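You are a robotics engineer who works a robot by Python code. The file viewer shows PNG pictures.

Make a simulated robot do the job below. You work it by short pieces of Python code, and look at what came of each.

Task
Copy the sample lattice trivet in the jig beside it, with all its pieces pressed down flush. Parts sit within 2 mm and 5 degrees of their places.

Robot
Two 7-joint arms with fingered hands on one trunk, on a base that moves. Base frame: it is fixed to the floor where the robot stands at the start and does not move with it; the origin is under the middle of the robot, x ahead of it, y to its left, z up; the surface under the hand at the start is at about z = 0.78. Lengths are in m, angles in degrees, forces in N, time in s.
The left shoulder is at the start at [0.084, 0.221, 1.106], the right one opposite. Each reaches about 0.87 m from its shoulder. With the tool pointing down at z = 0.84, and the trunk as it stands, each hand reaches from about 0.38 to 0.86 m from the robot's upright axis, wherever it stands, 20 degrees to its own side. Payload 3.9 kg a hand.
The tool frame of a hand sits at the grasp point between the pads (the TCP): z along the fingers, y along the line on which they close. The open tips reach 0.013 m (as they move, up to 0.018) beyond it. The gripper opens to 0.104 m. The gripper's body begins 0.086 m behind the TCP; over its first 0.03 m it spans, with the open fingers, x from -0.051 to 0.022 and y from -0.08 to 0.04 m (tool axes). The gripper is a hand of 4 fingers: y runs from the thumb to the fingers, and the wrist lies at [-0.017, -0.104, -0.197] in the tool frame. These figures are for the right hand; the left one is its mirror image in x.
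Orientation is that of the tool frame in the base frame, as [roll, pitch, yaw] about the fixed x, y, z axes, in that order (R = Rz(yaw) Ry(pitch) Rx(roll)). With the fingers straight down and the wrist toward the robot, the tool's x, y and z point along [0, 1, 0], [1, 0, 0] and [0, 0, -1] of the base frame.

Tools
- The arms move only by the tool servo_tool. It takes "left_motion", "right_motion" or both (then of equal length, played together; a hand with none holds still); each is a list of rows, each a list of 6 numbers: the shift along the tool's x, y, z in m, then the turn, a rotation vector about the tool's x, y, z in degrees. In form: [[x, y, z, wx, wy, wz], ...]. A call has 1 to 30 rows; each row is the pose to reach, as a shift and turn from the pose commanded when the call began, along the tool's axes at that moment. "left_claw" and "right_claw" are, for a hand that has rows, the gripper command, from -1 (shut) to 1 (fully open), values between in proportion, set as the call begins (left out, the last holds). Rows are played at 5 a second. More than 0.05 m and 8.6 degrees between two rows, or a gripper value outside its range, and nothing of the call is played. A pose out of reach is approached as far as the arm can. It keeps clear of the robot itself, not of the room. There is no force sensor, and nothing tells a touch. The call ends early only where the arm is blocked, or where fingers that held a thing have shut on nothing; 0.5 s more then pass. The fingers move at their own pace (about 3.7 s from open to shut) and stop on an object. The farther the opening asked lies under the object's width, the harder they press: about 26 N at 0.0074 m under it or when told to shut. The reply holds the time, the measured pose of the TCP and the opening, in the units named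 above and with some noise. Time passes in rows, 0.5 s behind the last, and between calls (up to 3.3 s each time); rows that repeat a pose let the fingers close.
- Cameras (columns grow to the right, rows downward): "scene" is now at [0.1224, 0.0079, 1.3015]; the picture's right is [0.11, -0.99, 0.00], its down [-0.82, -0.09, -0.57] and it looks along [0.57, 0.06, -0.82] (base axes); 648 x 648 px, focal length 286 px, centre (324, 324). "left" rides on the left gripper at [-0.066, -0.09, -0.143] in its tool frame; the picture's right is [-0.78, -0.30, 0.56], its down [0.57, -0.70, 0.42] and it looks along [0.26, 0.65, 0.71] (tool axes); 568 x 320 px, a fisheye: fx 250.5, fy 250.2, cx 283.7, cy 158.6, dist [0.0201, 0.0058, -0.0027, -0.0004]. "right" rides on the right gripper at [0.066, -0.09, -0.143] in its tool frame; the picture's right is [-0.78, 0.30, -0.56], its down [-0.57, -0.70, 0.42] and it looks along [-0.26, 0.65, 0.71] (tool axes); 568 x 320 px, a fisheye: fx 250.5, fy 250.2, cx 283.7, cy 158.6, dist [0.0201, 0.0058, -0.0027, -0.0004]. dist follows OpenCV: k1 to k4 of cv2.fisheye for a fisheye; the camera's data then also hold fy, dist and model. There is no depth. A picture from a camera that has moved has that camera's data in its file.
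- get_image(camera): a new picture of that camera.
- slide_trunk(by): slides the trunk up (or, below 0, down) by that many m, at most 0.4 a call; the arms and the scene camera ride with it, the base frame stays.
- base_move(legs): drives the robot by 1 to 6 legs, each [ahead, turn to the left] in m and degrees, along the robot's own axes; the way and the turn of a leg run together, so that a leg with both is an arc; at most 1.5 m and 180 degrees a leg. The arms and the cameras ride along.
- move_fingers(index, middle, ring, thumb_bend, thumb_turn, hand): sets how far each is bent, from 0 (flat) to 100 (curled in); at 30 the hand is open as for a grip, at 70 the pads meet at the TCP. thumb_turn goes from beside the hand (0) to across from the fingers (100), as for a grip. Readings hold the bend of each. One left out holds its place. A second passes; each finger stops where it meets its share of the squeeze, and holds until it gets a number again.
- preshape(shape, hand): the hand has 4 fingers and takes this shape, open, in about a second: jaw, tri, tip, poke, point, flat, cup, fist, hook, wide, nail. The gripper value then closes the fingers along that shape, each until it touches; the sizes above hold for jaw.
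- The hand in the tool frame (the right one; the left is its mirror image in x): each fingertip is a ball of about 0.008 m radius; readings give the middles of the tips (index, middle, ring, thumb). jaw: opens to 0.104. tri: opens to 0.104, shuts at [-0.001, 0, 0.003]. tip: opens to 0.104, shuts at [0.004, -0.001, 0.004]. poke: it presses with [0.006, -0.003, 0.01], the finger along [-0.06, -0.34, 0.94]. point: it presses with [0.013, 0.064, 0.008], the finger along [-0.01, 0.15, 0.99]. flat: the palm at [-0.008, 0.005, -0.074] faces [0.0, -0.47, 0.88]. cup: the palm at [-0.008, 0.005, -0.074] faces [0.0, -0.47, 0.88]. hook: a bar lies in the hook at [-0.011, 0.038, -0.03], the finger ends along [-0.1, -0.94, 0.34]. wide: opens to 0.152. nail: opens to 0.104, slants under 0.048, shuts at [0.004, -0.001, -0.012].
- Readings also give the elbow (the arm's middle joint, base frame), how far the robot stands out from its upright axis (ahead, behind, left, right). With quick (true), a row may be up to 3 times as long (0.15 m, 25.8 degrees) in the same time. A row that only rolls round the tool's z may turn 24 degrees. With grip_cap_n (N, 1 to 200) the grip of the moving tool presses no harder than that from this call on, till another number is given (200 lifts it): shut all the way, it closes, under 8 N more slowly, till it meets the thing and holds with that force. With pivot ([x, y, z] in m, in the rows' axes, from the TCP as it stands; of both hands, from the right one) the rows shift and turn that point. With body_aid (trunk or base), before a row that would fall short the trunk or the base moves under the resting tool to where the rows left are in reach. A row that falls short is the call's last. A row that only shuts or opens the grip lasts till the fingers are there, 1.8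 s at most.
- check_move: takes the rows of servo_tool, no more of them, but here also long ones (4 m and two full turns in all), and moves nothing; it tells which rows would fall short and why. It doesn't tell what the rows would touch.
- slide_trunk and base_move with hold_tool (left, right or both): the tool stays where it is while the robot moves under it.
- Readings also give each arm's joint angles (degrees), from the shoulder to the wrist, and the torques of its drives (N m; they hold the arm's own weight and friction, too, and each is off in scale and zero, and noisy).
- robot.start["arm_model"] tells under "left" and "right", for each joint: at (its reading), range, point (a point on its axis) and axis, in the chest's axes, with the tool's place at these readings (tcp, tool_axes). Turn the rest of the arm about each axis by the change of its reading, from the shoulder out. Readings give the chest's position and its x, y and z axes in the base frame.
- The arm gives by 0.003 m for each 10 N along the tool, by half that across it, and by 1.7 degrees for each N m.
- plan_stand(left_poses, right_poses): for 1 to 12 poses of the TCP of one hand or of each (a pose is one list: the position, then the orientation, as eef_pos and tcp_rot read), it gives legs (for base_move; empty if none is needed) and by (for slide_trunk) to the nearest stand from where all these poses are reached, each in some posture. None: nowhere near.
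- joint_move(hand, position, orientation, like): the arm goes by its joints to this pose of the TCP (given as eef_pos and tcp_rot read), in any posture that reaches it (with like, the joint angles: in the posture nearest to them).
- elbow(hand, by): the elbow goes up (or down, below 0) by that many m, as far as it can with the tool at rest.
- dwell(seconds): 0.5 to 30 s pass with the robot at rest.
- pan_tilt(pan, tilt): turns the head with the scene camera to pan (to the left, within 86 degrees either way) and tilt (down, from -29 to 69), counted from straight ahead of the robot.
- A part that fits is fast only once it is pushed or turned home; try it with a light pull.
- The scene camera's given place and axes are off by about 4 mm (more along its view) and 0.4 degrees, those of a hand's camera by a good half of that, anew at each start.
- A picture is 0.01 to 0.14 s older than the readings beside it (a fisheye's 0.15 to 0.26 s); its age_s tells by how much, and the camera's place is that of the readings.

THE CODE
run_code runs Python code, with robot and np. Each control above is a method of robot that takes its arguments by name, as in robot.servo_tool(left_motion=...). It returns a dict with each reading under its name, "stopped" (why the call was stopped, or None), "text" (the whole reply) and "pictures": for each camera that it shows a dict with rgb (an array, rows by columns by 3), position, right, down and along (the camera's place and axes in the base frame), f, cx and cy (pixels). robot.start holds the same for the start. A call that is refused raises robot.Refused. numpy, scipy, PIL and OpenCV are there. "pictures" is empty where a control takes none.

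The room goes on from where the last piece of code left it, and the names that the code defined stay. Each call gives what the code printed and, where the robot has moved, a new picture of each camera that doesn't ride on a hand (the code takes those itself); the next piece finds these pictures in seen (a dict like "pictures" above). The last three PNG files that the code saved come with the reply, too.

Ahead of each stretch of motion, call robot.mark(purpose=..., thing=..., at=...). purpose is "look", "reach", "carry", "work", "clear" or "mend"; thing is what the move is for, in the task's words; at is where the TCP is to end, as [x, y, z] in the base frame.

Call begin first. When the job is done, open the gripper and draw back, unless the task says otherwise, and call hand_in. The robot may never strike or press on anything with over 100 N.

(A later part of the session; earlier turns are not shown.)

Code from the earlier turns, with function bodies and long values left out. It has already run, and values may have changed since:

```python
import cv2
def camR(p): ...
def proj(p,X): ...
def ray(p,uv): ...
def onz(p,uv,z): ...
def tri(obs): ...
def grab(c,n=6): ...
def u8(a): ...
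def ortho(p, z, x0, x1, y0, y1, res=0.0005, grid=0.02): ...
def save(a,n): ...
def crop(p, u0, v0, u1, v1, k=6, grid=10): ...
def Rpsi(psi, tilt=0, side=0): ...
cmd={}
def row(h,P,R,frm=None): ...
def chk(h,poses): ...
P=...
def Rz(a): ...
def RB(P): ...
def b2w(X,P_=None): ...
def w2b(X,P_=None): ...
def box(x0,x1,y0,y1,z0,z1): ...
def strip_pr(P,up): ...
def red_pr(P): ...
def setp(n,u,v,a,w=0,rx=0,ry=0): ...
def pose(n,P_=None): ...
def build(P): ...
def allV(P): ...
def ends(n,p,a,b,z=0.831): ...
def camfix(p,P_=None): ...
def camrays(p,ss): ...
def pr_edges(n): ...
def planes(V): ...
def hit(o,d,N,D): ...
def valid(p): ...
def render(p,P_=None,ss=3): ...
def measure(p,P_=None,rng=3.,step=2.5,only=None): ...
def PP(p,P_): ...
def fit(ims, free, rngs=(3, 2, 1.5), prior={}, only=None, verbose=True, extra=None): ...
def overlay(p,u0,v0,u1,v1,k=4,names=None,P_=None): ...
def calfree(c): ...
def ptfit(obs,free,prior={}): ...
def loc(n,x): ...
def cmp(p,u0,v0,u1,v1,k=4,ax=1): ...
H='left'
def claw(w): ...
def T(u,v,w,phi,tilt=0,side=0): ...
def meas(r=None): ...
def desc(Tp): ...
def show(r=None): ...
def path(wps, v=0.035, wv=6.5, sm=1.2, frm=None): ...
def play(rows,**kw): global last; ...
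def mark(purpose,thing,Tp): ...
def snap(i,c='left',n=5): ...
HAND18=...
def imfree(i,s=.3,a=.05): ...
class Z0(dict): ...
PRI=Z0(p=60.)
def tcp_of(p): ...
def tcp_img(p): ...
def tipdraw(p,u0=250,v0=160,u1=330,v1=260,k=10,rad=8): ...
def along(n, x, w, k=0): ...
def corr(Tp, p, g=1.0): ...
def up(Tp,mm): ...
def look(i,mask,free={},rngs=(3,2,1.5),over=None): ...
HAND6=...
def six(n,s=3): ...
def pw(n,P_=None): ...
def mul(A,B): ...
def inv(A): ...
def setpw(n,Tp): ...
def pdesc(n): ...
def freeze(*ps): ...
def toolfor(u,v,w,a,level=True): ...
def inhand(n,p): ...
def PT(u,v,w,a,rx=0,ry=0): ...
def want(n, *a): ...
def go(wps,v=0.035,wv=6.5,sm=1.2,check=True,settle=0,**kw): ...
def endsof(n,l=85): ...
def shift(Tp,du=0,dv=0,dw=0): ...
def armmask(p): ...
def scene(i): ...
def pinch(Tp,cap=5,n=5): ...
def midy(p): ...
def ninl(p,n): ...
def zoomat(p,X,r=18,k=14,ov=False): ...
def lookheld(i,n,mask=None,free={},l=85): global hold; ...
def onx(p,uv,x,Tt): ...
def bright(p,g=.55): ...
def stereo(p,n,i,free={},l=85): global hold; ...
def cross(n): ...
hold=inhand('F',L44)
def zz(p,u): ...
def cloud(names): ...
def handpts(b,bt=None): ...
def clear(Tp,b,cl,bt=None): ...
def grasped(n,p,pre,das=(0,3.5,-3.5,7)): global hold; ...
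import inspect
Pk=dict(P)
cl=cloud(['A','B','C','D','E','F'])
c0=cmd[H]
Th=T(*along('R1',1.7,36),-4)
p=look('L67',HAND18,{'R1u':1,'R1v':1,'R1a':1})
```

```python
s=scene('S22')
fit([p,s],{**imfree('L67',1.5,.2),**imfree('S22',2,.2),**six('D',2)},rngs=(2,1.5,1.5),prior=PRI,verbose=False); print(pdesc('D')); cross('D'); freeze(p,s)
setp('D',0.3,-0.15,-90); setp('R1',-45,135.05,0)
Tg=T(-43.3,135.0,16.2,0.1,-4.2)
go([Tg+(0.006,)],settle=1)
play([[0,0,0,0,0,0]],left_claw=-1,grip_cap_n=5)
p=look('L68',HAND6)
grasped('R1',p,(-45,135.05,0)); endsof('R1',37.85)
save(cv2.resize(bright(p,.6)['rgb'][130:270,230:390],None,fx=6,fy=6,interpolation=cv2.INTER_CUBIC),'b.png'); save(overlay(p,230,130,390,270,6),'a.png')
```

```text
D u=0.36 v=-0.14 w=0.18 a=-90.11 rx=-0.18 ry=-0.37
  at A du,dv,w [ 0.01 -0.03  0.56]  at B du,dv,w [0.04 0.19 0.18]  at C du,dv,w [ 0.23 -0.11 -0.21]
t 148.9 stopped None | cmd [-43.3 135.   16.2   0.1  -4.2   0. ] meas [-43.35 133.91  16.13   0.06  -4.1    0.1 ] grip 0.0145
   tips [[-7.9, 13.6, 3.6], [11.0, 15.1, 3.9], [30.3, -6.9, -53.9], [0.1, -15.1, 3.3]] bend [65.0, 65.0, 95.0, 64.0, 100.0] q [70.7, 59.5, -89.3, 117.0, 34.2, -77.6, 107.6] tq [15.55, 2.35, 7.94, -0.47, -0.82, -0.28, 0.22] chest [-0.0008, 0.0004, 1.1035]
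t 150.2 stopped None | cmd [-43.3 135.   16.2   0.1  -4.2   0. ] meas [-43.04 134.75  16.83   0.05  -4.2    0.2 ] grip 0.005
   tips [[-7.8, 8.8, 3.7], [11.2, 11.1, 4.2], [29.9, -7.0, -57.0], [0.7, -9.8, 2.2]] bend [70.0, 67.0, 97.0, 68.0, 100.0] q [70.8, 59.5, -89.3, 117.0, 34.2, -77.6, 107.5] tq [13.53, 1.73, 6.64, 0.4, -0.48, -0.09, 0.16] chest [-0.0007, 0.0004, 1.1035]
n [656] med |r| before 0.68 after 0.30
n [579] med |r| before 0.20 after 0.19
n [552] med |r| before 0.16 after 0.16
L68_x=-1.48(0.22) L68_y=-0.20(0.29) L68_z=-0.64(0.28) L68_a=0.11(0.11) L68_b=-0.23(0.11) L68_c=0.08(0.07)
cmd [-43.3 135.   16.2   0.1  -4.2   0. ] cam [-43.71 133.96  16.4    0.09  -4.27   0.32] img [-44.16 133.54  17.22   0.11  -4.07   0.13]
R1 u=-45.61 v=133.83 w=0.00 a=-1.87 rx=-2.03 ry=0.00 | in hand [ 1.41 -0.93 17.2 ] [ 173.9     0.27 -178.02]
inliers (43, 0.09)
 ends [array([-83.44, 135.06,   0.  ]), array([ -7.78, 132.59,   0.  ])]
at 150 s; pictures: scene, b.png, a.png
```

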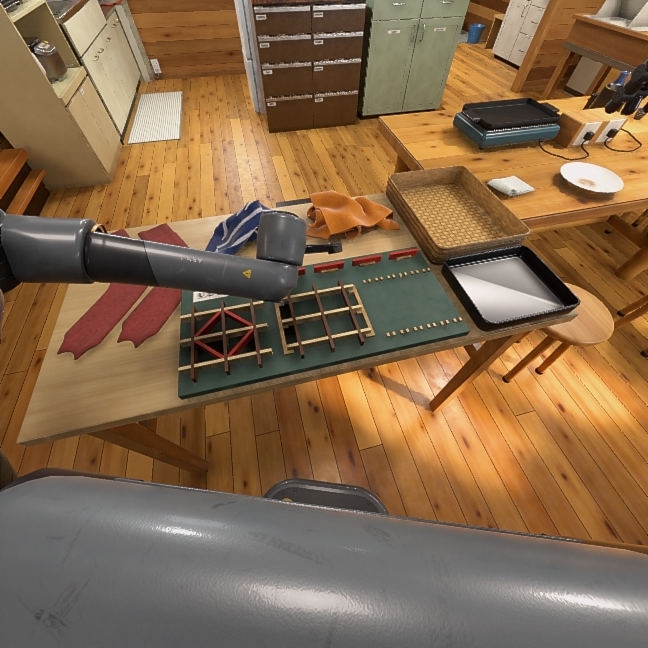

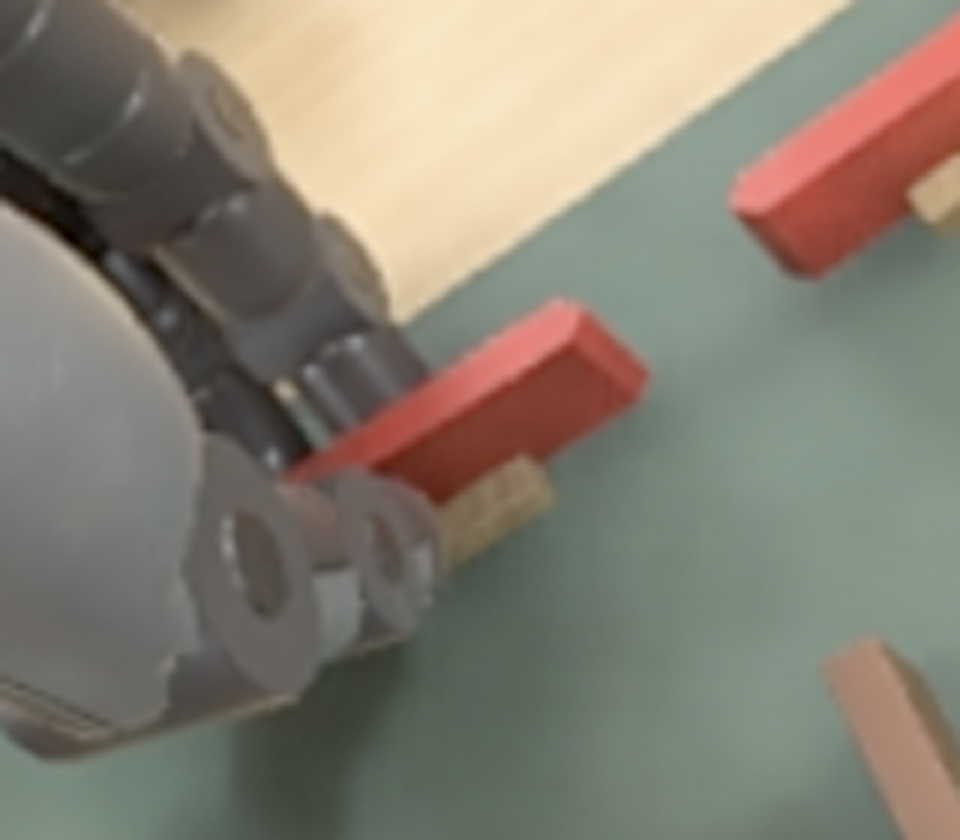

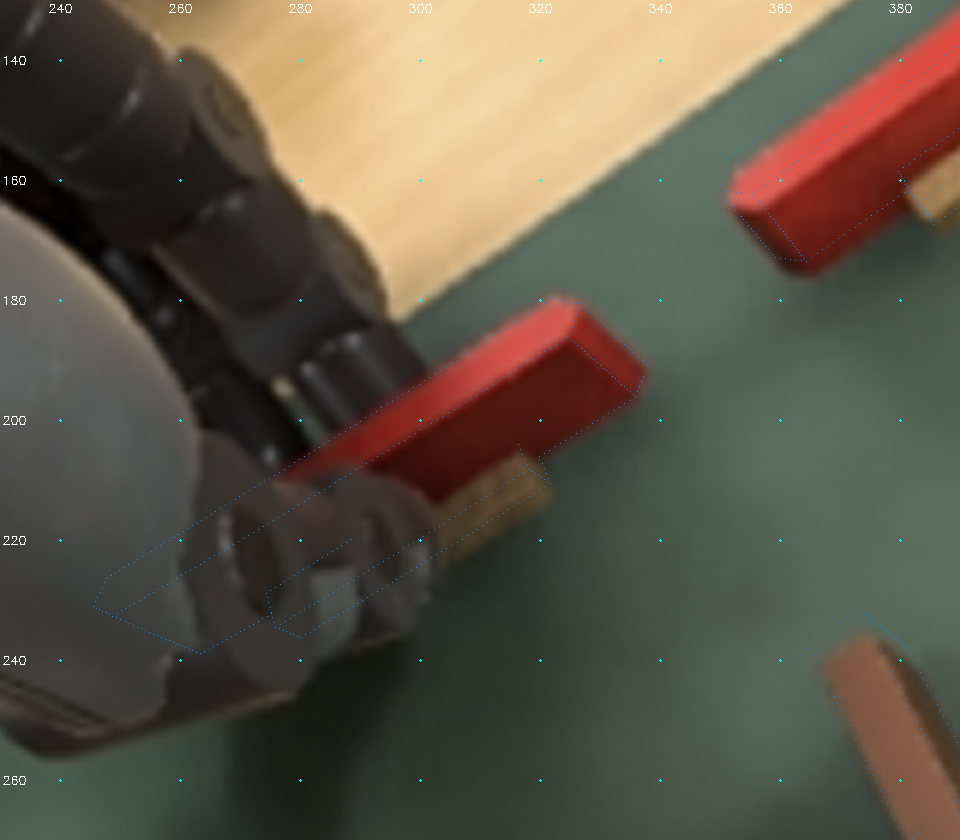

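```python
setp('R1',-45,135.05,0)
p=snap('L69'); p['mask']=[HAND6]; p['skip']=('R1',)
fit([p],imfree('L69',1.5,.3),rngs=(5,4,3,2,1.5),prior=PRI); del p['skip']
print('cmd',desc(cmd[H]),'cam',desc(tcp_of(p)),'img',desc(tcp_img(p))); print(np.array(p['rd']['left_fingertips'])*1000)
grasped('R1',p,(-45,135.05,0)); endsof('R1',37.85)
save(overlay(p,230,130,390,270,6),'a.png')
```

```text
n [753] med |r| before 0.94 after 0.45
n [792] med |r| before 0.42 after 0.35
n [728] med |r| before 0.25 after 0.35
n [792] med |r| before 0.35 after 0.30
n [771] med |r| before 0.26 after 0.26
L69_x=0.13(0.22) L69_y=1.76(0.27) L69_z=-3.84(0.23) L69_a=-0.72(0.09) L69_b=1.13(0.10) L69_c=0.54(0.05)
cmd [-43.3 135.   16.2   0.1  -4.2   0. ] cam [-43.71 133.96  16.4    0.09  -4.27   0.32] img [-44.89 132.68  20.66   0.54  -5.62   0.51]
[[ -7.8   8.8   3.7]
 [ 11.2  11.1   4.2]
 [ 29.9  -7.  -57. ]
 [  0.7  -9.8   2.2]]
R1 u=-47.10 v=135.43 w=0.00 a=-1.43 rx=-2.00 ry=0.00 | in hand [ 2.    0.74 20.85] [ 172.39    0.7  -178.04]
inliers (41, 0.14)
 ends [array([-84.94, 136.37,   0.  ]), array([ -9.27, 134.49,   0.  ])]
at 150 s; pictures: a.png
```

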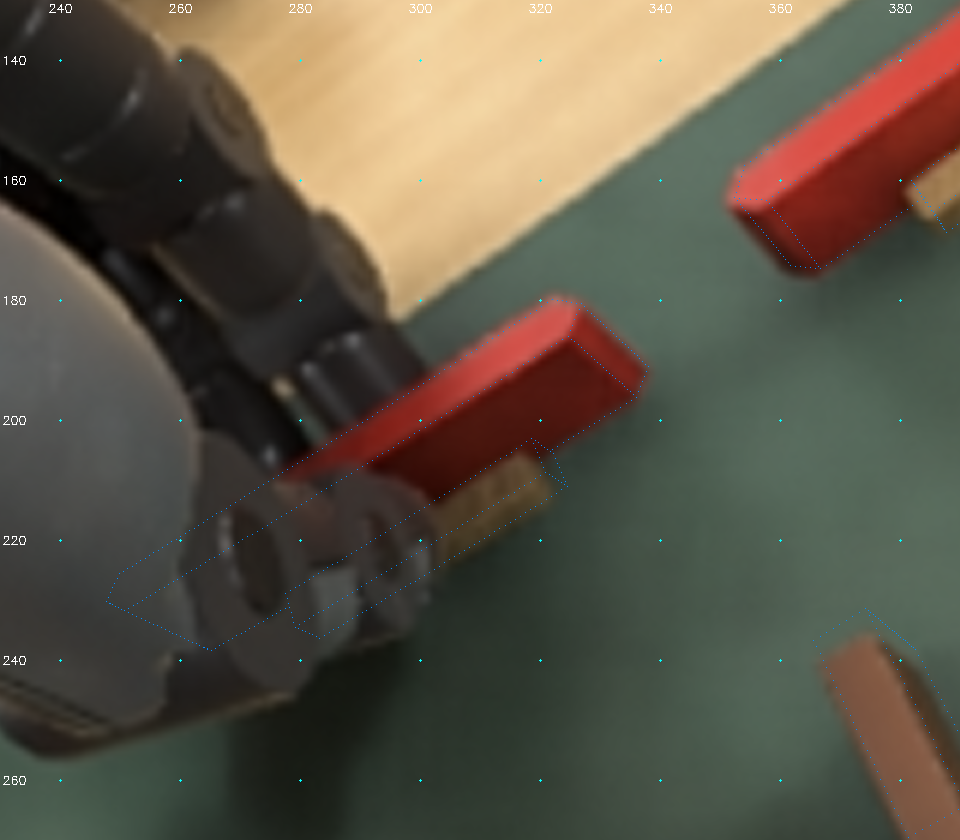

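```python
import time
def score(p):
    m=measure(p,PP(p,P),1.5); return int((np.abs(m['sh'])<.4).sum())
def camfit(p,skip=(),starts=((0,0),(-2.2,0),(2.2,0),(0,2.2),(0,-2.2))):
    i=p['id']; p['skip']=skip; best=None
    for x,y in starts:
        for k in 'xyzabc': P[i+'_'+k]=0.
        P[i+'_x'],P[i+'_y']=x,y
        fit([p],imfree(i,1.5,.2),rngs=(2.5,2,1.5),prior={**PRI,**{i+'_'+k:0 for k in 'xyzabc'}},verbose=False)
        k=score(p)
        if best is None or k>best[0]: best=(k,dict(P))
        print(k,end=' ')
    P.update(best[1]); fit([p],imfree(i,1.5,.2),rngs=(1.5,1.5),prior=PRI,verbose=False); print('->',score(p),[round(P[i+'_'+k],2) for k in 'xyzabc']); del p['skip']
    print('cmd',desc(cmd[H]),'img',desc(tcp_img(p)),'err',(desc(tcp_img(p))-desc(cmd[H])).round(2))
p.pop('over',None); t0=time.time(); camfit(p,('R1',)); print(time.time()-t0)
grasped('R1',p,(-45,135.05,0)); endsof('R1',37.85)
save(overlay(p,200,0,568,320,3),'a.png')
```

```text
397 473 280 188 1010 -> 1013 [-2.26, -2.02, 1.48, 0.15, -0.38, 0.04]
cmd [-43.3 135.   16.2   0.1  -4.2   0. ] img [-44.02 136.23  16.84   0.04  -3.95   0.07] err [-0.72  1.23  0.64 -0.06  0.25  0.07]
9.664611577987671
R1 u=-45.40 v=136.30 w=0.00 a=-1.94 rx=-1.91 ry=0.00 | in hand [ 1.36 -1.08 16.8 ] [ 174.15    0.21 -178.02]
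inliers (42, 0.09)
 ends [array([-83.22, 137.58,   0.  ]), array([ -7.57, 135.02,   0.  ])]
at 150 s; pictures: a.png
```

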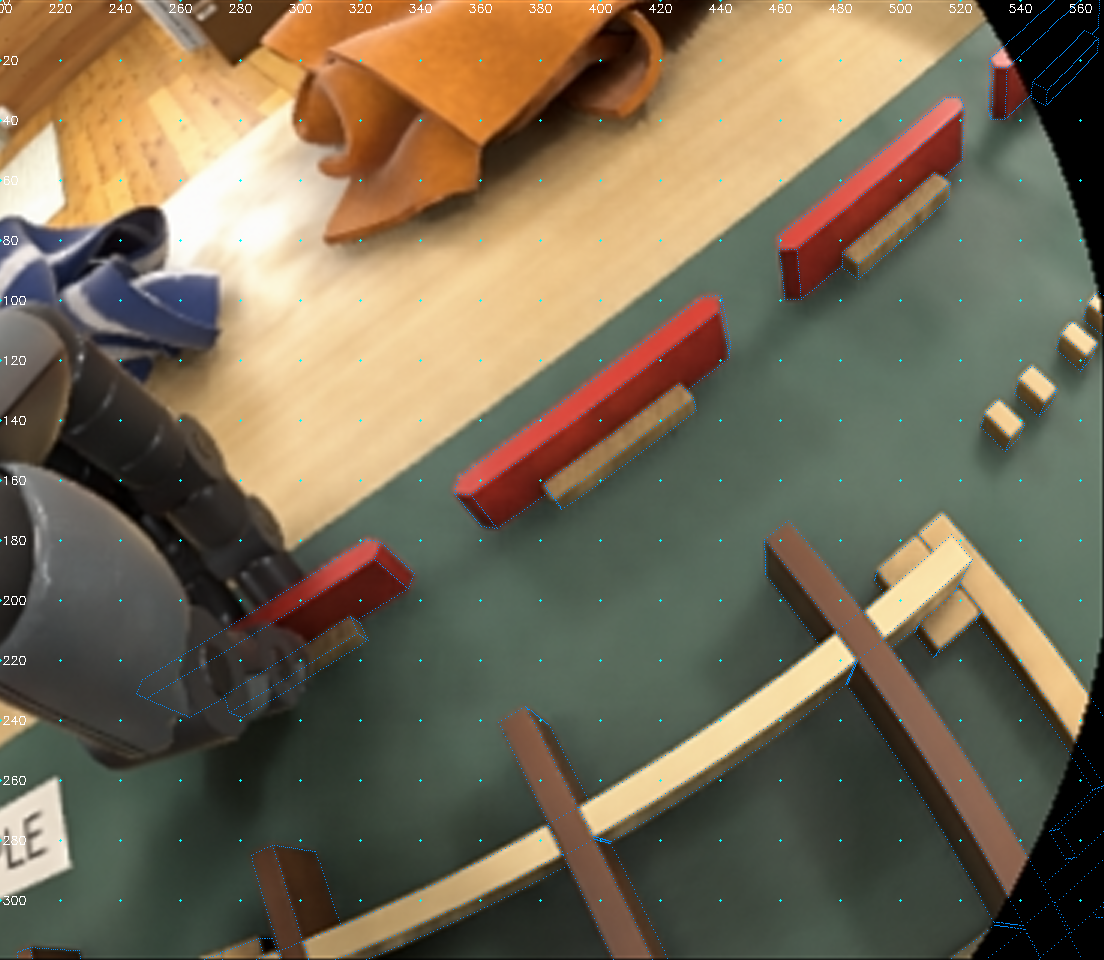

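```python
CELL={'R1':(-29.63,29.85,45),'R2':(30.25,29.85,-45),'R3':(-29.63,-30.2,-45),'R4':(30.25,-30.2,45)}
def lookred(i,n,mask=None,multi=False):
    global hold
    p=snap(i); p['mask']=[mask or HAND6]
    setpw(n,mul(tcp_of(p),hold)); camfit(p,(n,))
    Tt=tcp_img(p); setpw(n,mul(Tt,hold)); print('expected',pdesc(n)); P0=dict(P); best=None
    for da,dy in ((0,0),(3,0),(-3,0),(0,1.5),(0,-1.5)):
        P.update(P0); h=(hold[0]+[0,dy/1000,0],hold[1]); setpw(n,mul(Tt,h)); P[n+'a']+=da
        fit([p],{n+'u':1.5,n+'v':1.5,n+'w':.5,n+'a':3,n+'rx':2,n+'ry':1},rngs=(2.5,2,1.5,1.5),prior={n+k:P0[n+k] for k in ('u','v','w','a','rx','ry')},verbose=False)
        k=ninl(p,n); k=k[0]-k[1]
        if best is None or k>best[0]: best=(k,dict(P))
    P.update(best[1]); hold=inhand(n,p); endsof(n,37.85); print('inliers',ninl(p,n),'midy',round(midy(p)*1000,2)); freeze(p)
    return p
mark('carry','first red brace',T(*CELL['R1'][:2],21,45))
c0=cmd[H]; go([up(c0,4.5)+(0.002,)],sm=.7,settle=1)
p=lookred('L70','R1'); save(overlay(p,230,130,390,270,6),'a.png')
```

```text
t 151.4 stopped None | cmd [-43.3 135.   20.7   0.1  -4.2   0. ] meas [-43.56 135.06  22.03  -0.05  -3.9    0.2 ] grip 0.0048
   tips [[-7.8, 8.8, 3.7], [11.3, 9.3, 3.8], [30.0, -6.7, -63.3], [0.7, -9.8, 2.2]] bend [70.0, 69.0, 100.0, 68.0, 100.0] q [70.9, 59.7, -89.0, 117.3, 34.6, -77.8, 107.3] tq [14.9, 3.63, 8.01, -0.72, -0.97, -0.24, 0.23] chest [-0.0006, 0.0004, 1.1035]
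1049 1049 171 413 552 -> 1046 [-2.06, -0.71, 0.98, 0.19, -0.32, -0.02]
cmd [-43.3 135.   20.7   0.1  -4.2   0. ] img [-44.   135.11  19.54   0.02  -3.79   0.06] err [-0.7   0.11 -1.16 -0.08  0.41  0.06]
expected R1 u=-45.38 v=135.14 w=2.70 a=-1.96 rx=-2.07 ry=-0.02
R1 u=-45.32 v=135.09 w=2.68 a=-0.93 rx=-0.50 ry=-0.15 | in hand [ 1.3  -1.13 16.82] [ 175.71    0.27 -179.06]
 ends [array([-83.16, 135.71,   2.59]), array([ -7.47, 134.48,   2.78])]
inliers (40, 0.11) midy -0.38
at 151 s; pictures: scene, a.png
```

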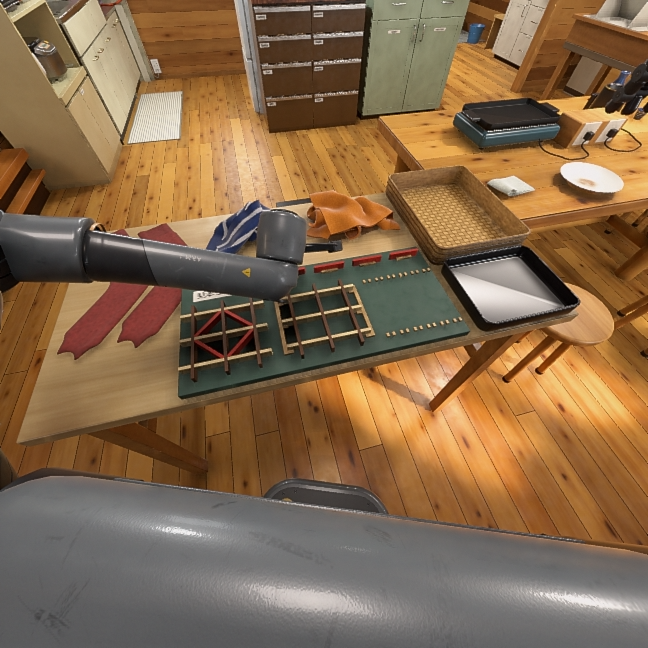

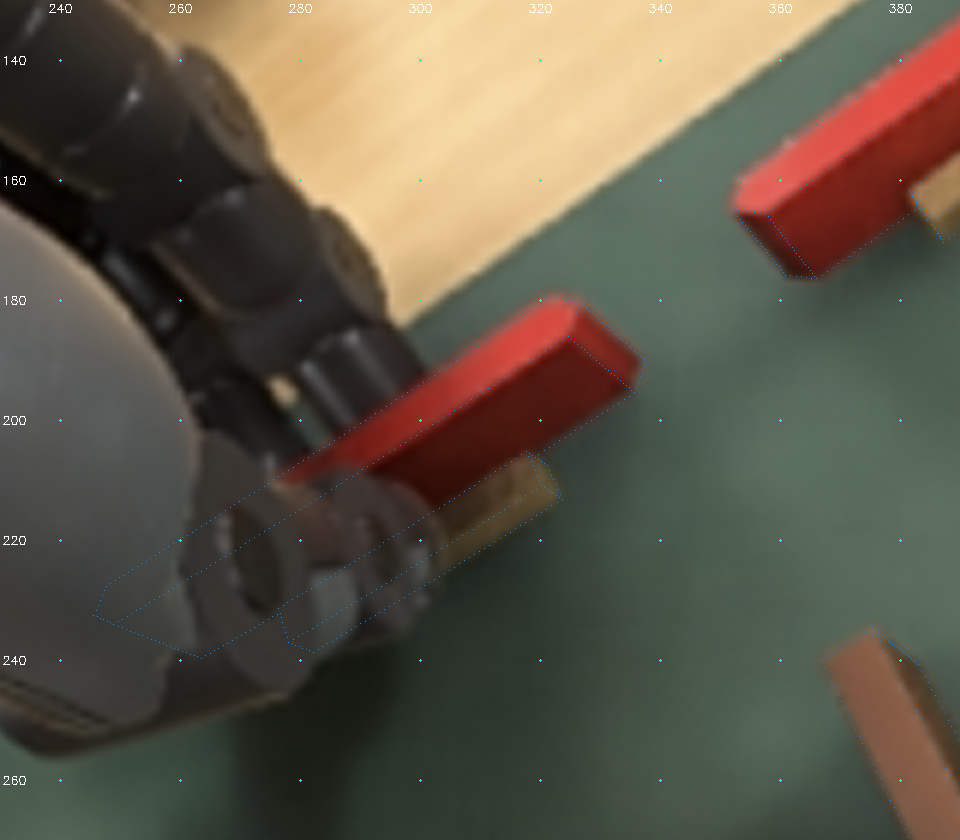

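```python
def cellpose(n,x,y,w,da=0,rx=0,ry=0):
    u,v,a=CELL[n]; c,s_=np.cos(np.radians(a)),np.sin(np.radians(a))
    return (u+x*c-y*s_,v+x*s_+y*c,w,a+da,rx,ry)
def incell(n):
    u,v,a=CELL[n]; R,t=pose(n); Rc=Rz(a)
    for nm,s_ in (('hidden',-1),('seen',1)):
        b=t+R@np.array([s_*37.85,0,0]); h=min(max(17.8-b[2],0),17.8); k=b+R[:,2]*h
        print(' ',nm,'end bottom (along-37.85, across, w)',(Rc.T@(b-[u,v,0])-[s_*37.85,0,0]).round(2),'at rim',(Rc.T@(k-[u,v,0])-[s_*37.85,0,0])[:2].round(2))
c0=cmd[H]; Th=want('R1',*cellpose('R1',1.5,0,22.5,0,0,-3)); print(desc(Th))
go([up(c0,8)+(0.006,),up(c0,32)+(0.014,),up(Th,11),up(Th,3)+(0.006,),Th+(0.002,)],settle=2)
p=lookred('L71','R1'); incell('R1'); save(overlay(p,230,130,390,270,6),'a.png'); save(cv2.resize(bright(p,.6)['rgb'],None,fx=2,fy=2,interpolation=cv2.INTER_CUBIC),'b.png')
```

```text
[-27.63  31.55  40.59  46.27  -4.64  -2.87]
t 155.2 stopped None | cmd [-27.63  31.55  40.59  46.27  -4.64  -2.87] meas [-28.    31.2   41.93  46.19  -4.79  -2.71] grip 0.0059
   tips [[-7.8, 8.8, 3.7], [12.1, 9.2, 3.3], [30.5, -5.0, -63.4], [0.7, -9.8, 2.2]] bend [70.0, 69.0, 100.0, 67.0, 100.0] q [89.6, 42.6, -96.0, 119.9, 70.3, -106.9, 163.3] tq [14.86, 1.66, 7.27, -1.5, -0.76, -1.03, 0.22] chest [0.001, 0.0001, 1.1007]
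1337 1326 780 346 1357 -> 1351 [-1.84, -0.86, 0.88, 0.1, -0.13, -0.03]
cmd [-27.63  31.55  40.59  46.27  -4.64  -2.87] img [-29.81  31.44  41.11  46.12  -4.66  -2.71] err [-2.18 -0.11  0.52 -0.15 -0.02  0.16]
expected R1 u=-30.34 v=31.25 w=24.21 a=44.94 rx=0.42 ry=-2.89
R1 u=-30.44 v=31.29 w=24.22 a=45.70 rx=0.85 ry=-2.84 | in hand [ 1.34 -1.03 16.81] [ 176.18    0.15 -179.82]
 ends [array([-56.84,   4.24,  22.35]), array([-4.04, 58.35, 26.1 ])]
inliers (41, 0.08) midy -0.4
  hidden end bottom (along-37.85, across, w) [ 0.5   1.13 22.35] at rim [0.5  1.13]
  seen end bottom (along-37.85, across, w) [ 0.4   2.05 26.1 ] at rim [0.4  2.05]
at 155 s; pictures: scene, a.png, b.png
```

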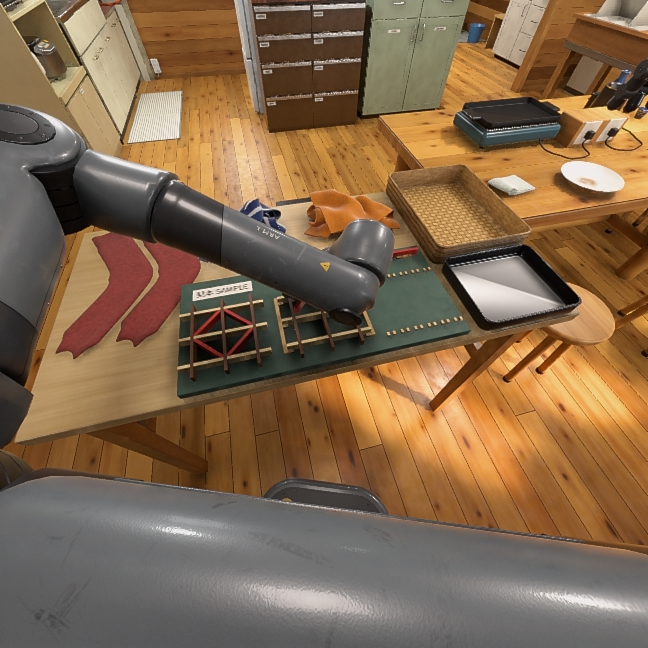

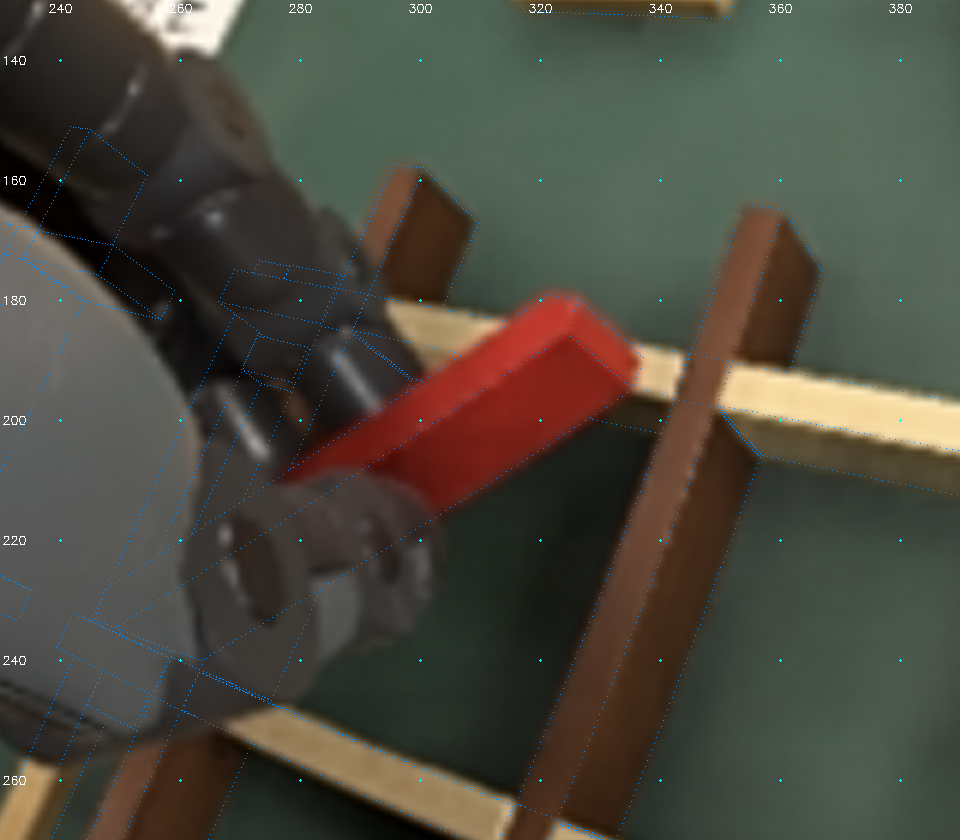

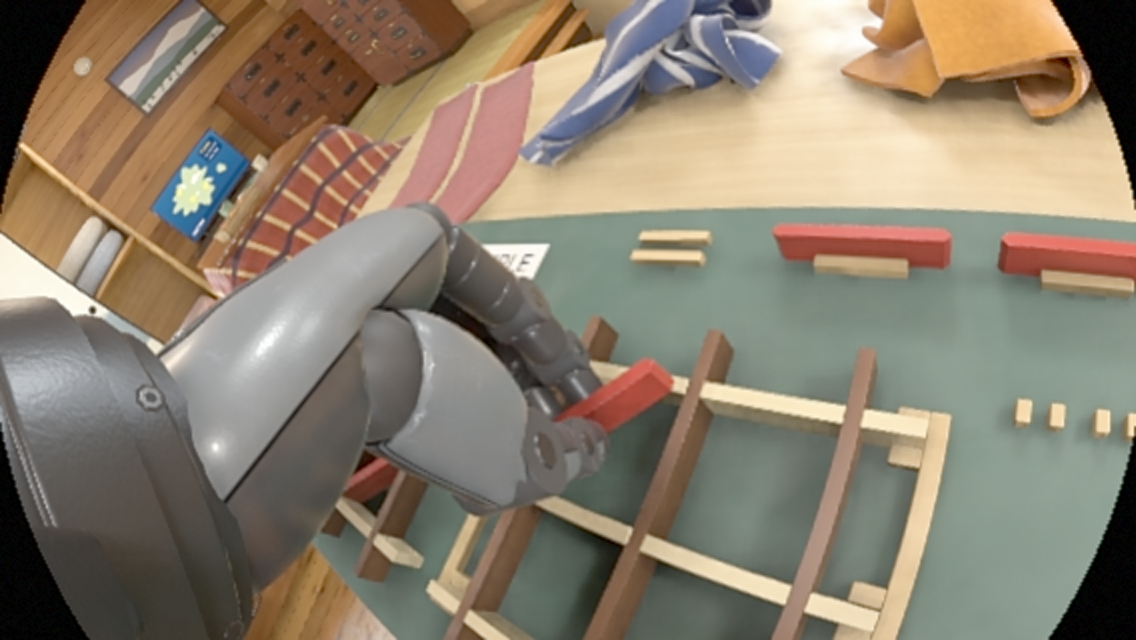

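```python
s=scene('S23'); fit([s],imfree('S23',2,.2),rngs=(2,1.5),prior=PRI,verbose=False)
save(np.hstack([overlay(s,275,290,325,340,12)]),'a.png'); print(robot.start['arm_model']['left'].keys() if isinstance(robot.start['arm_model']['left'],dict) else '')
```

```text
dict_keys(['at', 'range', 'point', 'axis', 'slides', 'tcp', 'tool_axes'])
at 155 s; pictures: a.png
```

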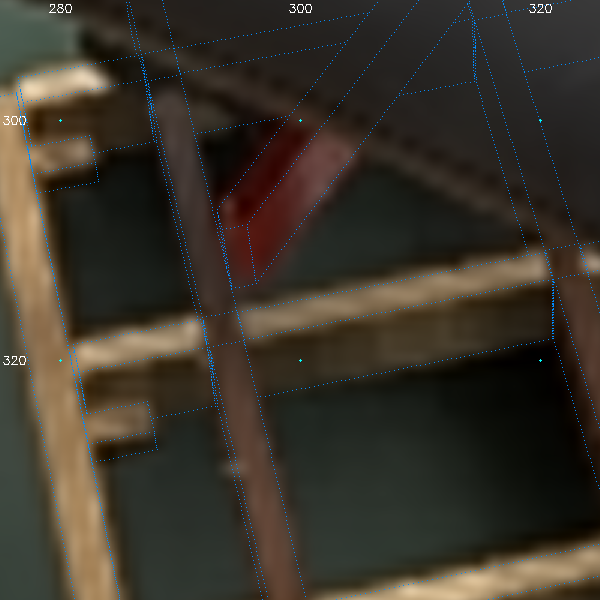

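```python
n='R1'
W=[want(n,*cellpose(n,1.8,0,20.5,0,0,-3))+(0.002,),want(n,*cellpose(n,1.8,0,18,0,0,-3))+(0.0015,),want(n,*cellpose(n,-0.3,0,16.9,0,0,-3))+(0.001,)]
go(W,sm=.5,wv=1,settle=2)
p=lookred('L72',n); incell(n); save(overlay(p,250,150,380,260,7),'a.png')
```

```text
t 157.3 stopped None | cmd [-27.23  30.    33.3   45.54  -3.78  -3.02] meas [-27.07  29.14  33.23  45.68  -3.89  -3.11] grip 0.0059
   tips [[-7.8, 8.8, 3.7], [12.1, 9.2, 3.3], [30.5, -5.0, -63.4], [0.7, -9.8, 2.2]] bend [70.0, 69.0, 100.0, 67.0, 100.0] q [88.7, 42.7, -96.4, 120.2, 68.9, -105.8, 163.5] tq [15.52, 1.89, 7.07, -1.16, -0.77, -0.88, 0.16] chest [0.0008, 0.0001, 1.1007]
1323 1322 863 1325 1326 -> 1323 [-1.17, 0.44, 1.22, -0.03, -0.18, 0.03]
cmd [-27.23  30.    33.3   45.54  -3.78  -3.02] img [-28.81  30.03  33.36  45.66  -3.85  -3.15] err [-1.58  0.03  0.06  0.12 -0.07 -0.13]
expected R1 u=-29.18 v=29.81 w=16.47 a=45.26 rx=0.05 ry=-3.28
R1 u=-29.13 v=29.68 w=16.48 a=45.69 rx=0.39 ry=-3.33 | in hand [ 1.4  -1.14 16.79] [176.55   0.17 179.75]
 ends [array([-55.52,   2.64,  14.28]), array([-2.74, 56.72, 18.68])]
inliers (44, 0.1) midy -0.4
  hidden end bottom (along-37.85, across, w) [ 0.3  -0.93 14.28] at rim [ 0.1  -0.96]
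  seen end bottom (along-37.85, across, w) [ 0.17 -0.01 18.68] at rim [ 0.17 -0.01]
at 157 s; pictures: scene, a.png
```

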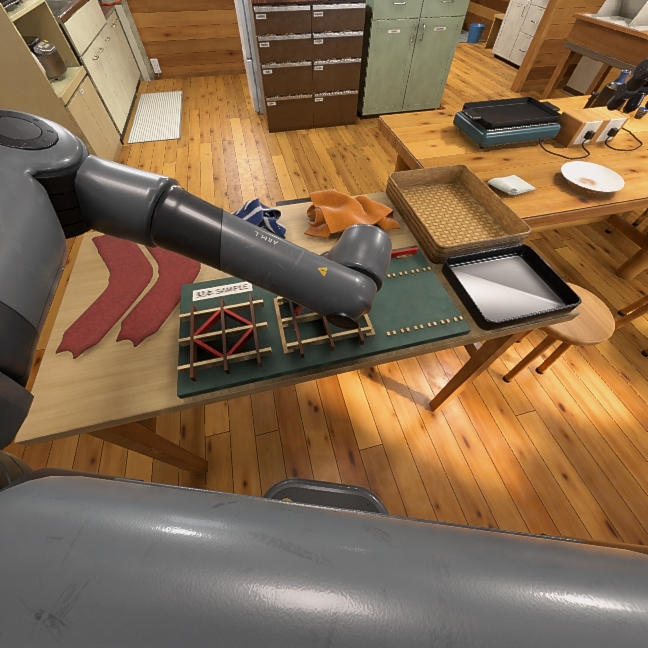

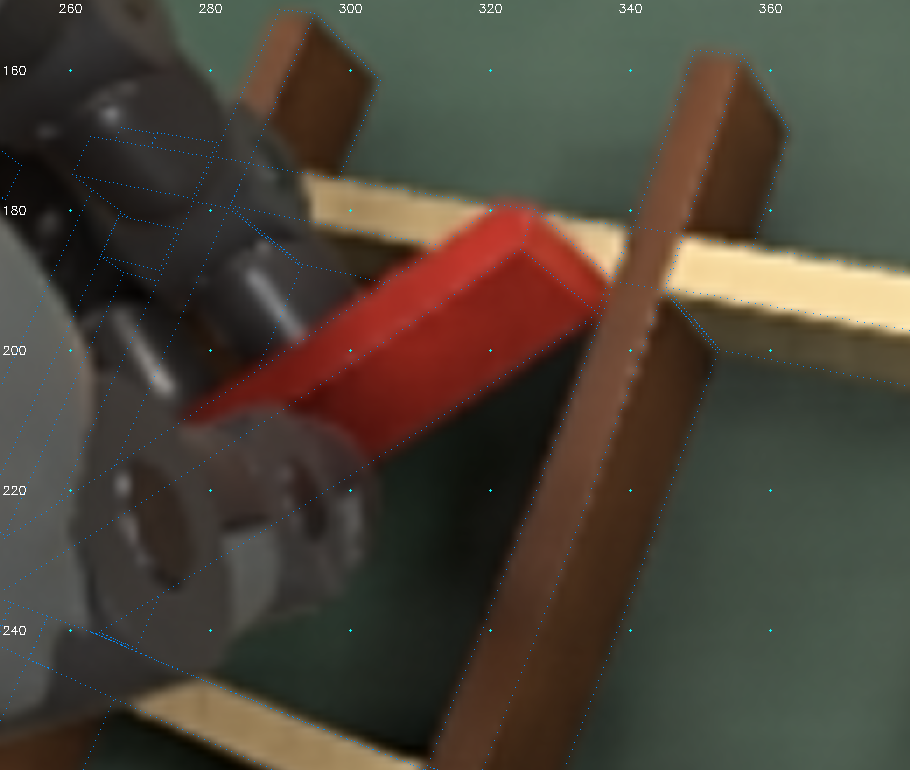

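```python
W=[want(n,*cellpose(n,-0.3,-0.15,16.1,0.25,0.3,-3.0))+(0.0006,),want(n,*cellpose(n,-0.3,-0.15,13.3,0.25,0.2,-1.3))+(0.001,)]
go(W,sm=.5,wv=.7,settle=2)
p=lookred('L73',n); incell(n); save(overlay(p,250,150,380,260,7),'a.png')
```

```text
t 159.0 stopped None | cmd [-27.45  30.3   30.06  44.95  -3.59  -0.99] meas [-27.49  29.73  30.23  45.04  -3.7   -1.1 ] grip 0.0059
   tips [[-7.8, 8.8, 3.7], [12.1, 9.2, 3.3], [30.5, -5.0, -63.4], [0.7, -9.8, 2.2]] bend [70.0, 69.0, 100.0, 67.0, 100.0] q [88.5, 42.2, -96.3, 119.0, 69.9, -105.8, 161.5] tq [15.47, 2.93, 7.46, -1.15, -0.83, -0.85, 0.29] chest [0.0008, 0.0001, 1.1007]
1376 1369 763 534 1368 -> 1367 [-0.87, -1.5, 1.25, 0.05, -0.14, 0.03]
cmd [-27.45  30.3   30.06  44.95  -3.59  -0.99] img [-29.51  30.59  30.04  45.13  -3.63  -1.11] err [-2.06  0.29 -0.02  0.18 -0.04 -0.12]
expected R1 u=-30.21 v=29.78 w=13.19 a=45.30 rx=0.18 ry=-1.29
R1 u=-30.23 v=29.83 w=13.21 a=45.08 rx=0.37 ry=-1.38 | in hand [ 1.38 -1.1  16.78] [176.73   0.27 179.96]
 ends [array([-56.95,   3.03,  12.3 ]), array([-3.52, 56.62, 14.12])]
inliers (38, 0.1) midy -0.4
  hidden end bottom (along-37.85, across, w) [-0.43  0.36 12.3 ] at rim [-0.56  0.32]
  seen end bottom (along-37.85, across, w) [-0.45  0.46 14.12] at rim [-0.54  0.44]
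at 159 s; pictures: scene, a.png
```

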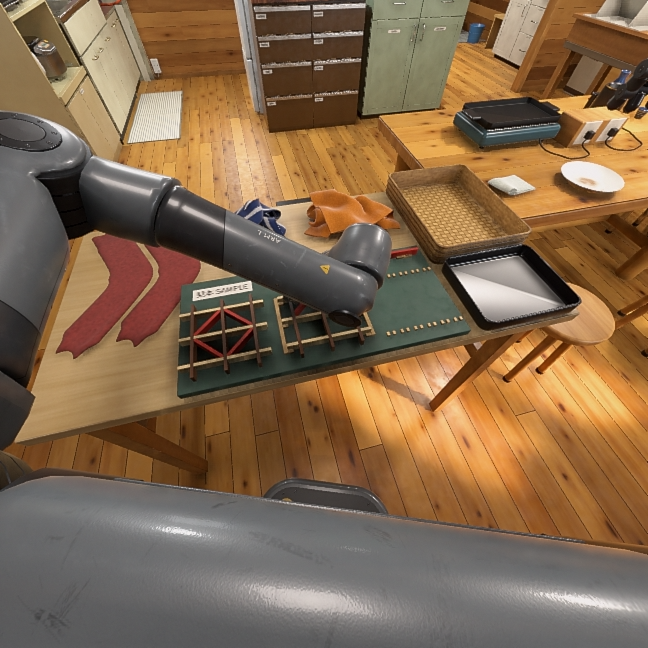

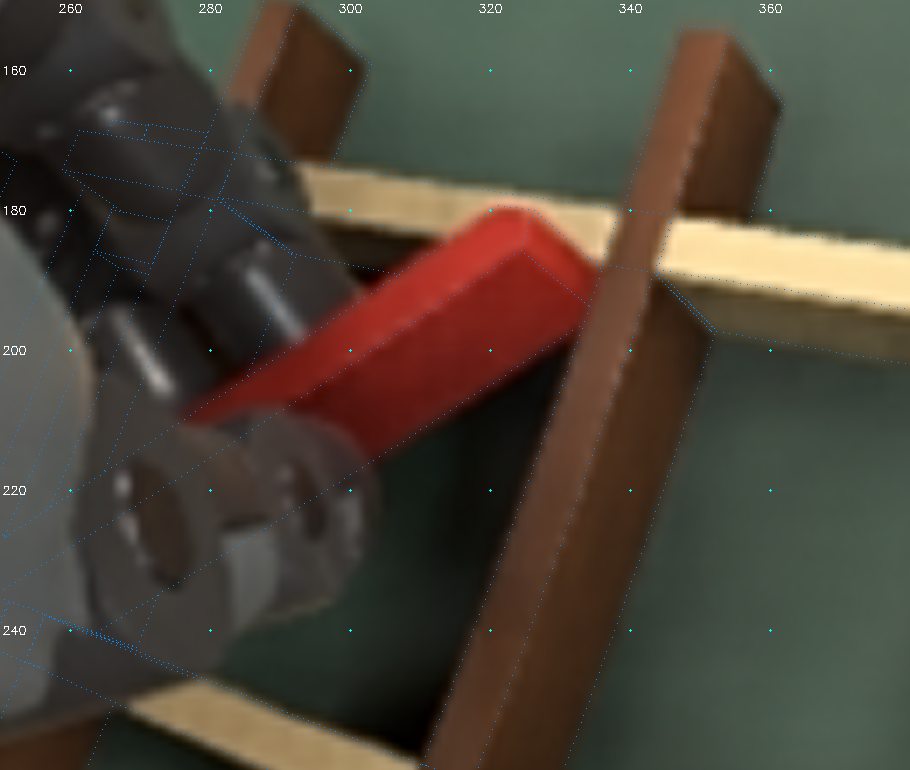

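```python
T1=want(n,*cellpose(n,-0.1,0.1,4.3,0,0.1,-0.1)); mark('work','first red brace',T1)
go([T1+(0.0025,)],sm=.7,wv=1,settle=1)
p=lookred('L74',n); incell(n); save(overlay(p,250,150,380,260,7),'a.png')
print(clear(tcp_img(p),9,cl),'|',clear(tcp_img(p),14.5,cl))
```

```text
t 160.4 stopped None | cmd [-26.78  30.64  21.11  44.79  -3.32   0.29] meas [-28.26  31.08  22.93  45.04  -3.5    0.5 ] grip 0.0055
   tips [[-7.1, 9.3, 3.8], [11.0, 9.4, 4.9], [30.5, -5.0, -63.4], [0.7, -9.8, 2.2]] bend [70.0, 69.0, 100.0, 67.0, 100.0] q [87.8, 41.2, -96.5, 117.2, 70.4, -105.5, 160.2] tq [15.33, 2.2, 7.63, -0.65, -0.8, -0.5, 0.17] chest [0.0007, 0.0004, 1.1007]
1340 1344 681 705 1342 -> 1343 [-0.73, -0.85, 0.42, 0.09, -0.12, 0.04]
cmd [-26.78  30.64  21.11  44.79  -3.32   0.29] img [-28.8   30.55  20.97  45.08  -3.3    0.5 ] err [-2.02 -0.09 -0.14  0.29  0.02  0.21]
expected R1 u=-29.78 v=29.38 w=4.17 a=45.13 rx=0.03 ry=0.22
R1 u=-30.33 v=29.72 w=4.23 a=44.92 rx=0.29 ry=0.20 | in hand [ 1.52 -0.46 16.76] [ 176.99    0.31 -179.83]
 ends [array([-57.13,   2.99,   4.36]), array([-3.53, 56.45,  4.1 ])]
inliers (26, 0.1) midy -0.22
  hidden end bottom (along-37.85, across, w) [-0.59  0.45  4.36] at rim [-0.54  0.39]
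  seen end bottom (along-37.85, across, w) [-0.59  0.35  4.1 ] at rim [-0.54  0.28]
 idx 3.3(C) mat 9.3; mid 2.4(F) mat 9.4; th 8.1(D) mat 9.2; |  idx 1.9(C) mat 9.6; mid -0.1(F) mat 9.7; th 6.3(D) mat 8.9;
at 160 s; pictures: scene, a.png
```

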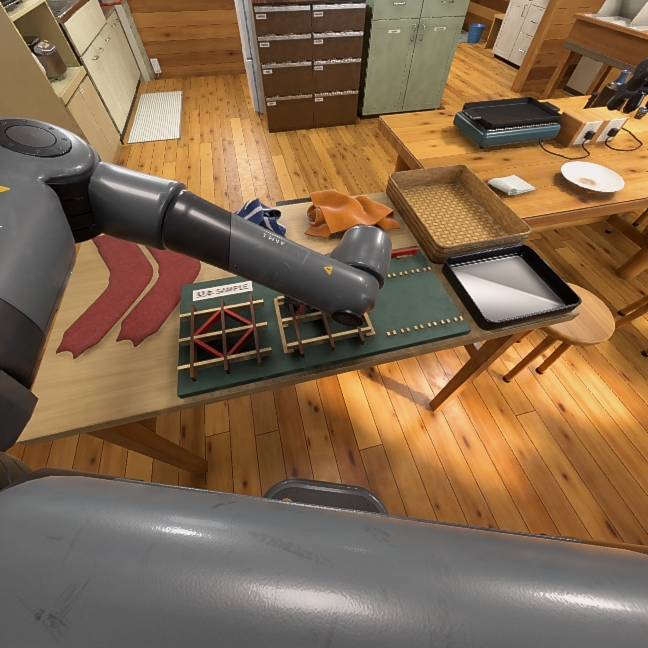

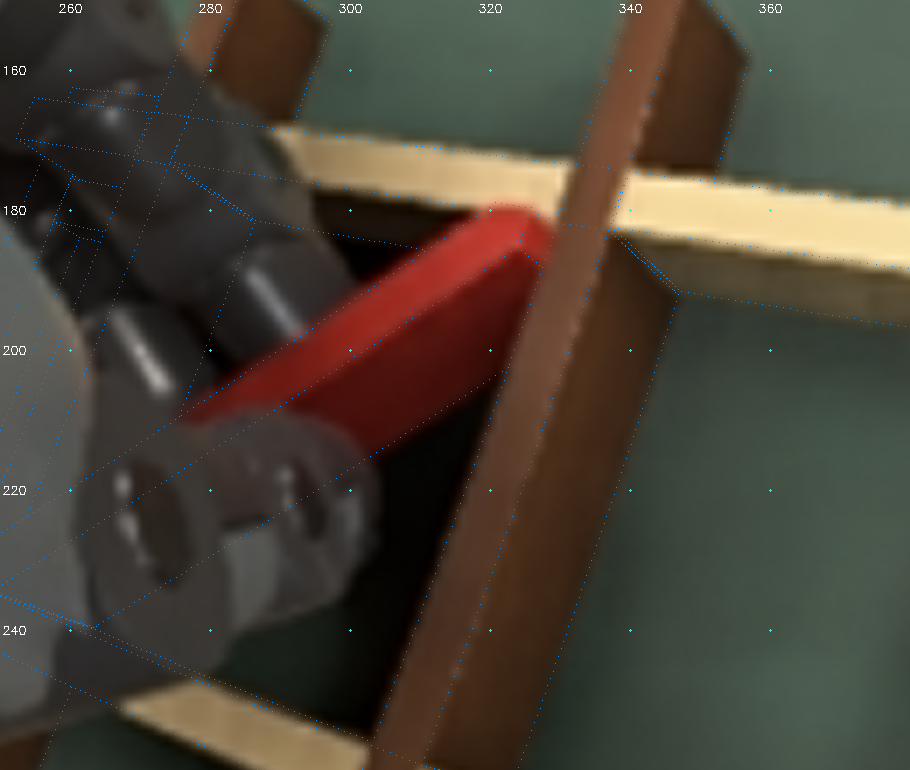

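```python
def next_red(prev,pname,n,name,i,dv=0):
    c0=cmd[H]; mark('clear',pname,up(c0,22))
    play([[0]*6],left_claw=claw(13))
    setp(prev,*CELL[prev])
    Th=shift(T(*along(n,1.7,36),-4),0.7,dv,0); mark('reach',name,T(*along(n,1.7,16.5),-4))
    go([up(c0,10)+(0.006,),up(c0,28)+(0.014,),up(Th,12),Th+(0.008,)],settle=1)
    p=snap(i); p['mask']=[HAND18]; camfit(p,(prev,))
    fit([p],{**imfree(i,1.5,.2),n+'u':.5,n+'v':.5,n+'a':.5},rngs=(2,1.5),prior=PRI,verbose=False); print(pdesc(n))
    save(cv2.resize(bright(p,.6)['rgb'],None,fx=2,fy=2,interpolation=cv2.INTER_CUBIC),'b.png')
    return p
p=next_red('R1','first red brace','R2','second red brace','L75')
s=scene('S24'); save(overlay(s,270,275,380,365,9),'a.png')
```

```text
t 161.7 stopped None | cmd [-26.78  30.64  21.11  44.79  -3.32   0.29] meas [-27.59  29.44  22.03  45.04  -3.5    0.5 ] grip 0.014
   tips [[-7.9, 13.5, 3.9], [10.4, 14.5, 3.1], [29.4, -7.4, -55.8], [-0.9, -14.4, 2.0]] bend [65.0, 65.0, 96.0, 64.0, 100.0] q [87.8, 41.2, -96.5, 117.2, 70.4, -105.4, 160.2] tq [15.21, 1.95, 7.15, -1.24, -0.76, -0.9, 0.25] chest [0.0008, 0.0001, 1.1007]
t 164.9 stopped None | cmd [ 52.58 134.94  36.    -0.22  -4.     0.  ] meas [ 51.66 136.98  36.93  -0.23  -4.1   -0.1 ] grip 0.0149
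   tips [[-7.9, 13.5, 3.9], [11.5, 14.3, 4.2], [30.3, -7.0, -53.9], [-0.6, -14.9, 2.6]] bend [65.0, 65.0, 95.0, 64.0, 100.0] q [92.2, 43.7, -103.9, 105.2, 49.2, -72.4, 115.7] tq [16.78, 3.52, 7.44, -2.22, -0.93, -0.25, 0.27] chest [0.0006, -0.001, 1.102]
765 780 763 780 764 -> 763 [-0.46, 0.01, -0.33, -0.13, -0.22, -0.11]
cmd [ 52.58 134.94  36.    -0.22  -4.     0.  ] img [ 51.99 135.4   36.18  -0.27  -4.05  -0.12] err [-0.59  0.46  0.18 -0.05 -0.05 -0.12]
R2 u=49.95 v=135.11 w=0.00 a=-0.23 rx=0.00 ry=0.00
at 165 s; pictures: scene, b.png, a.png
```

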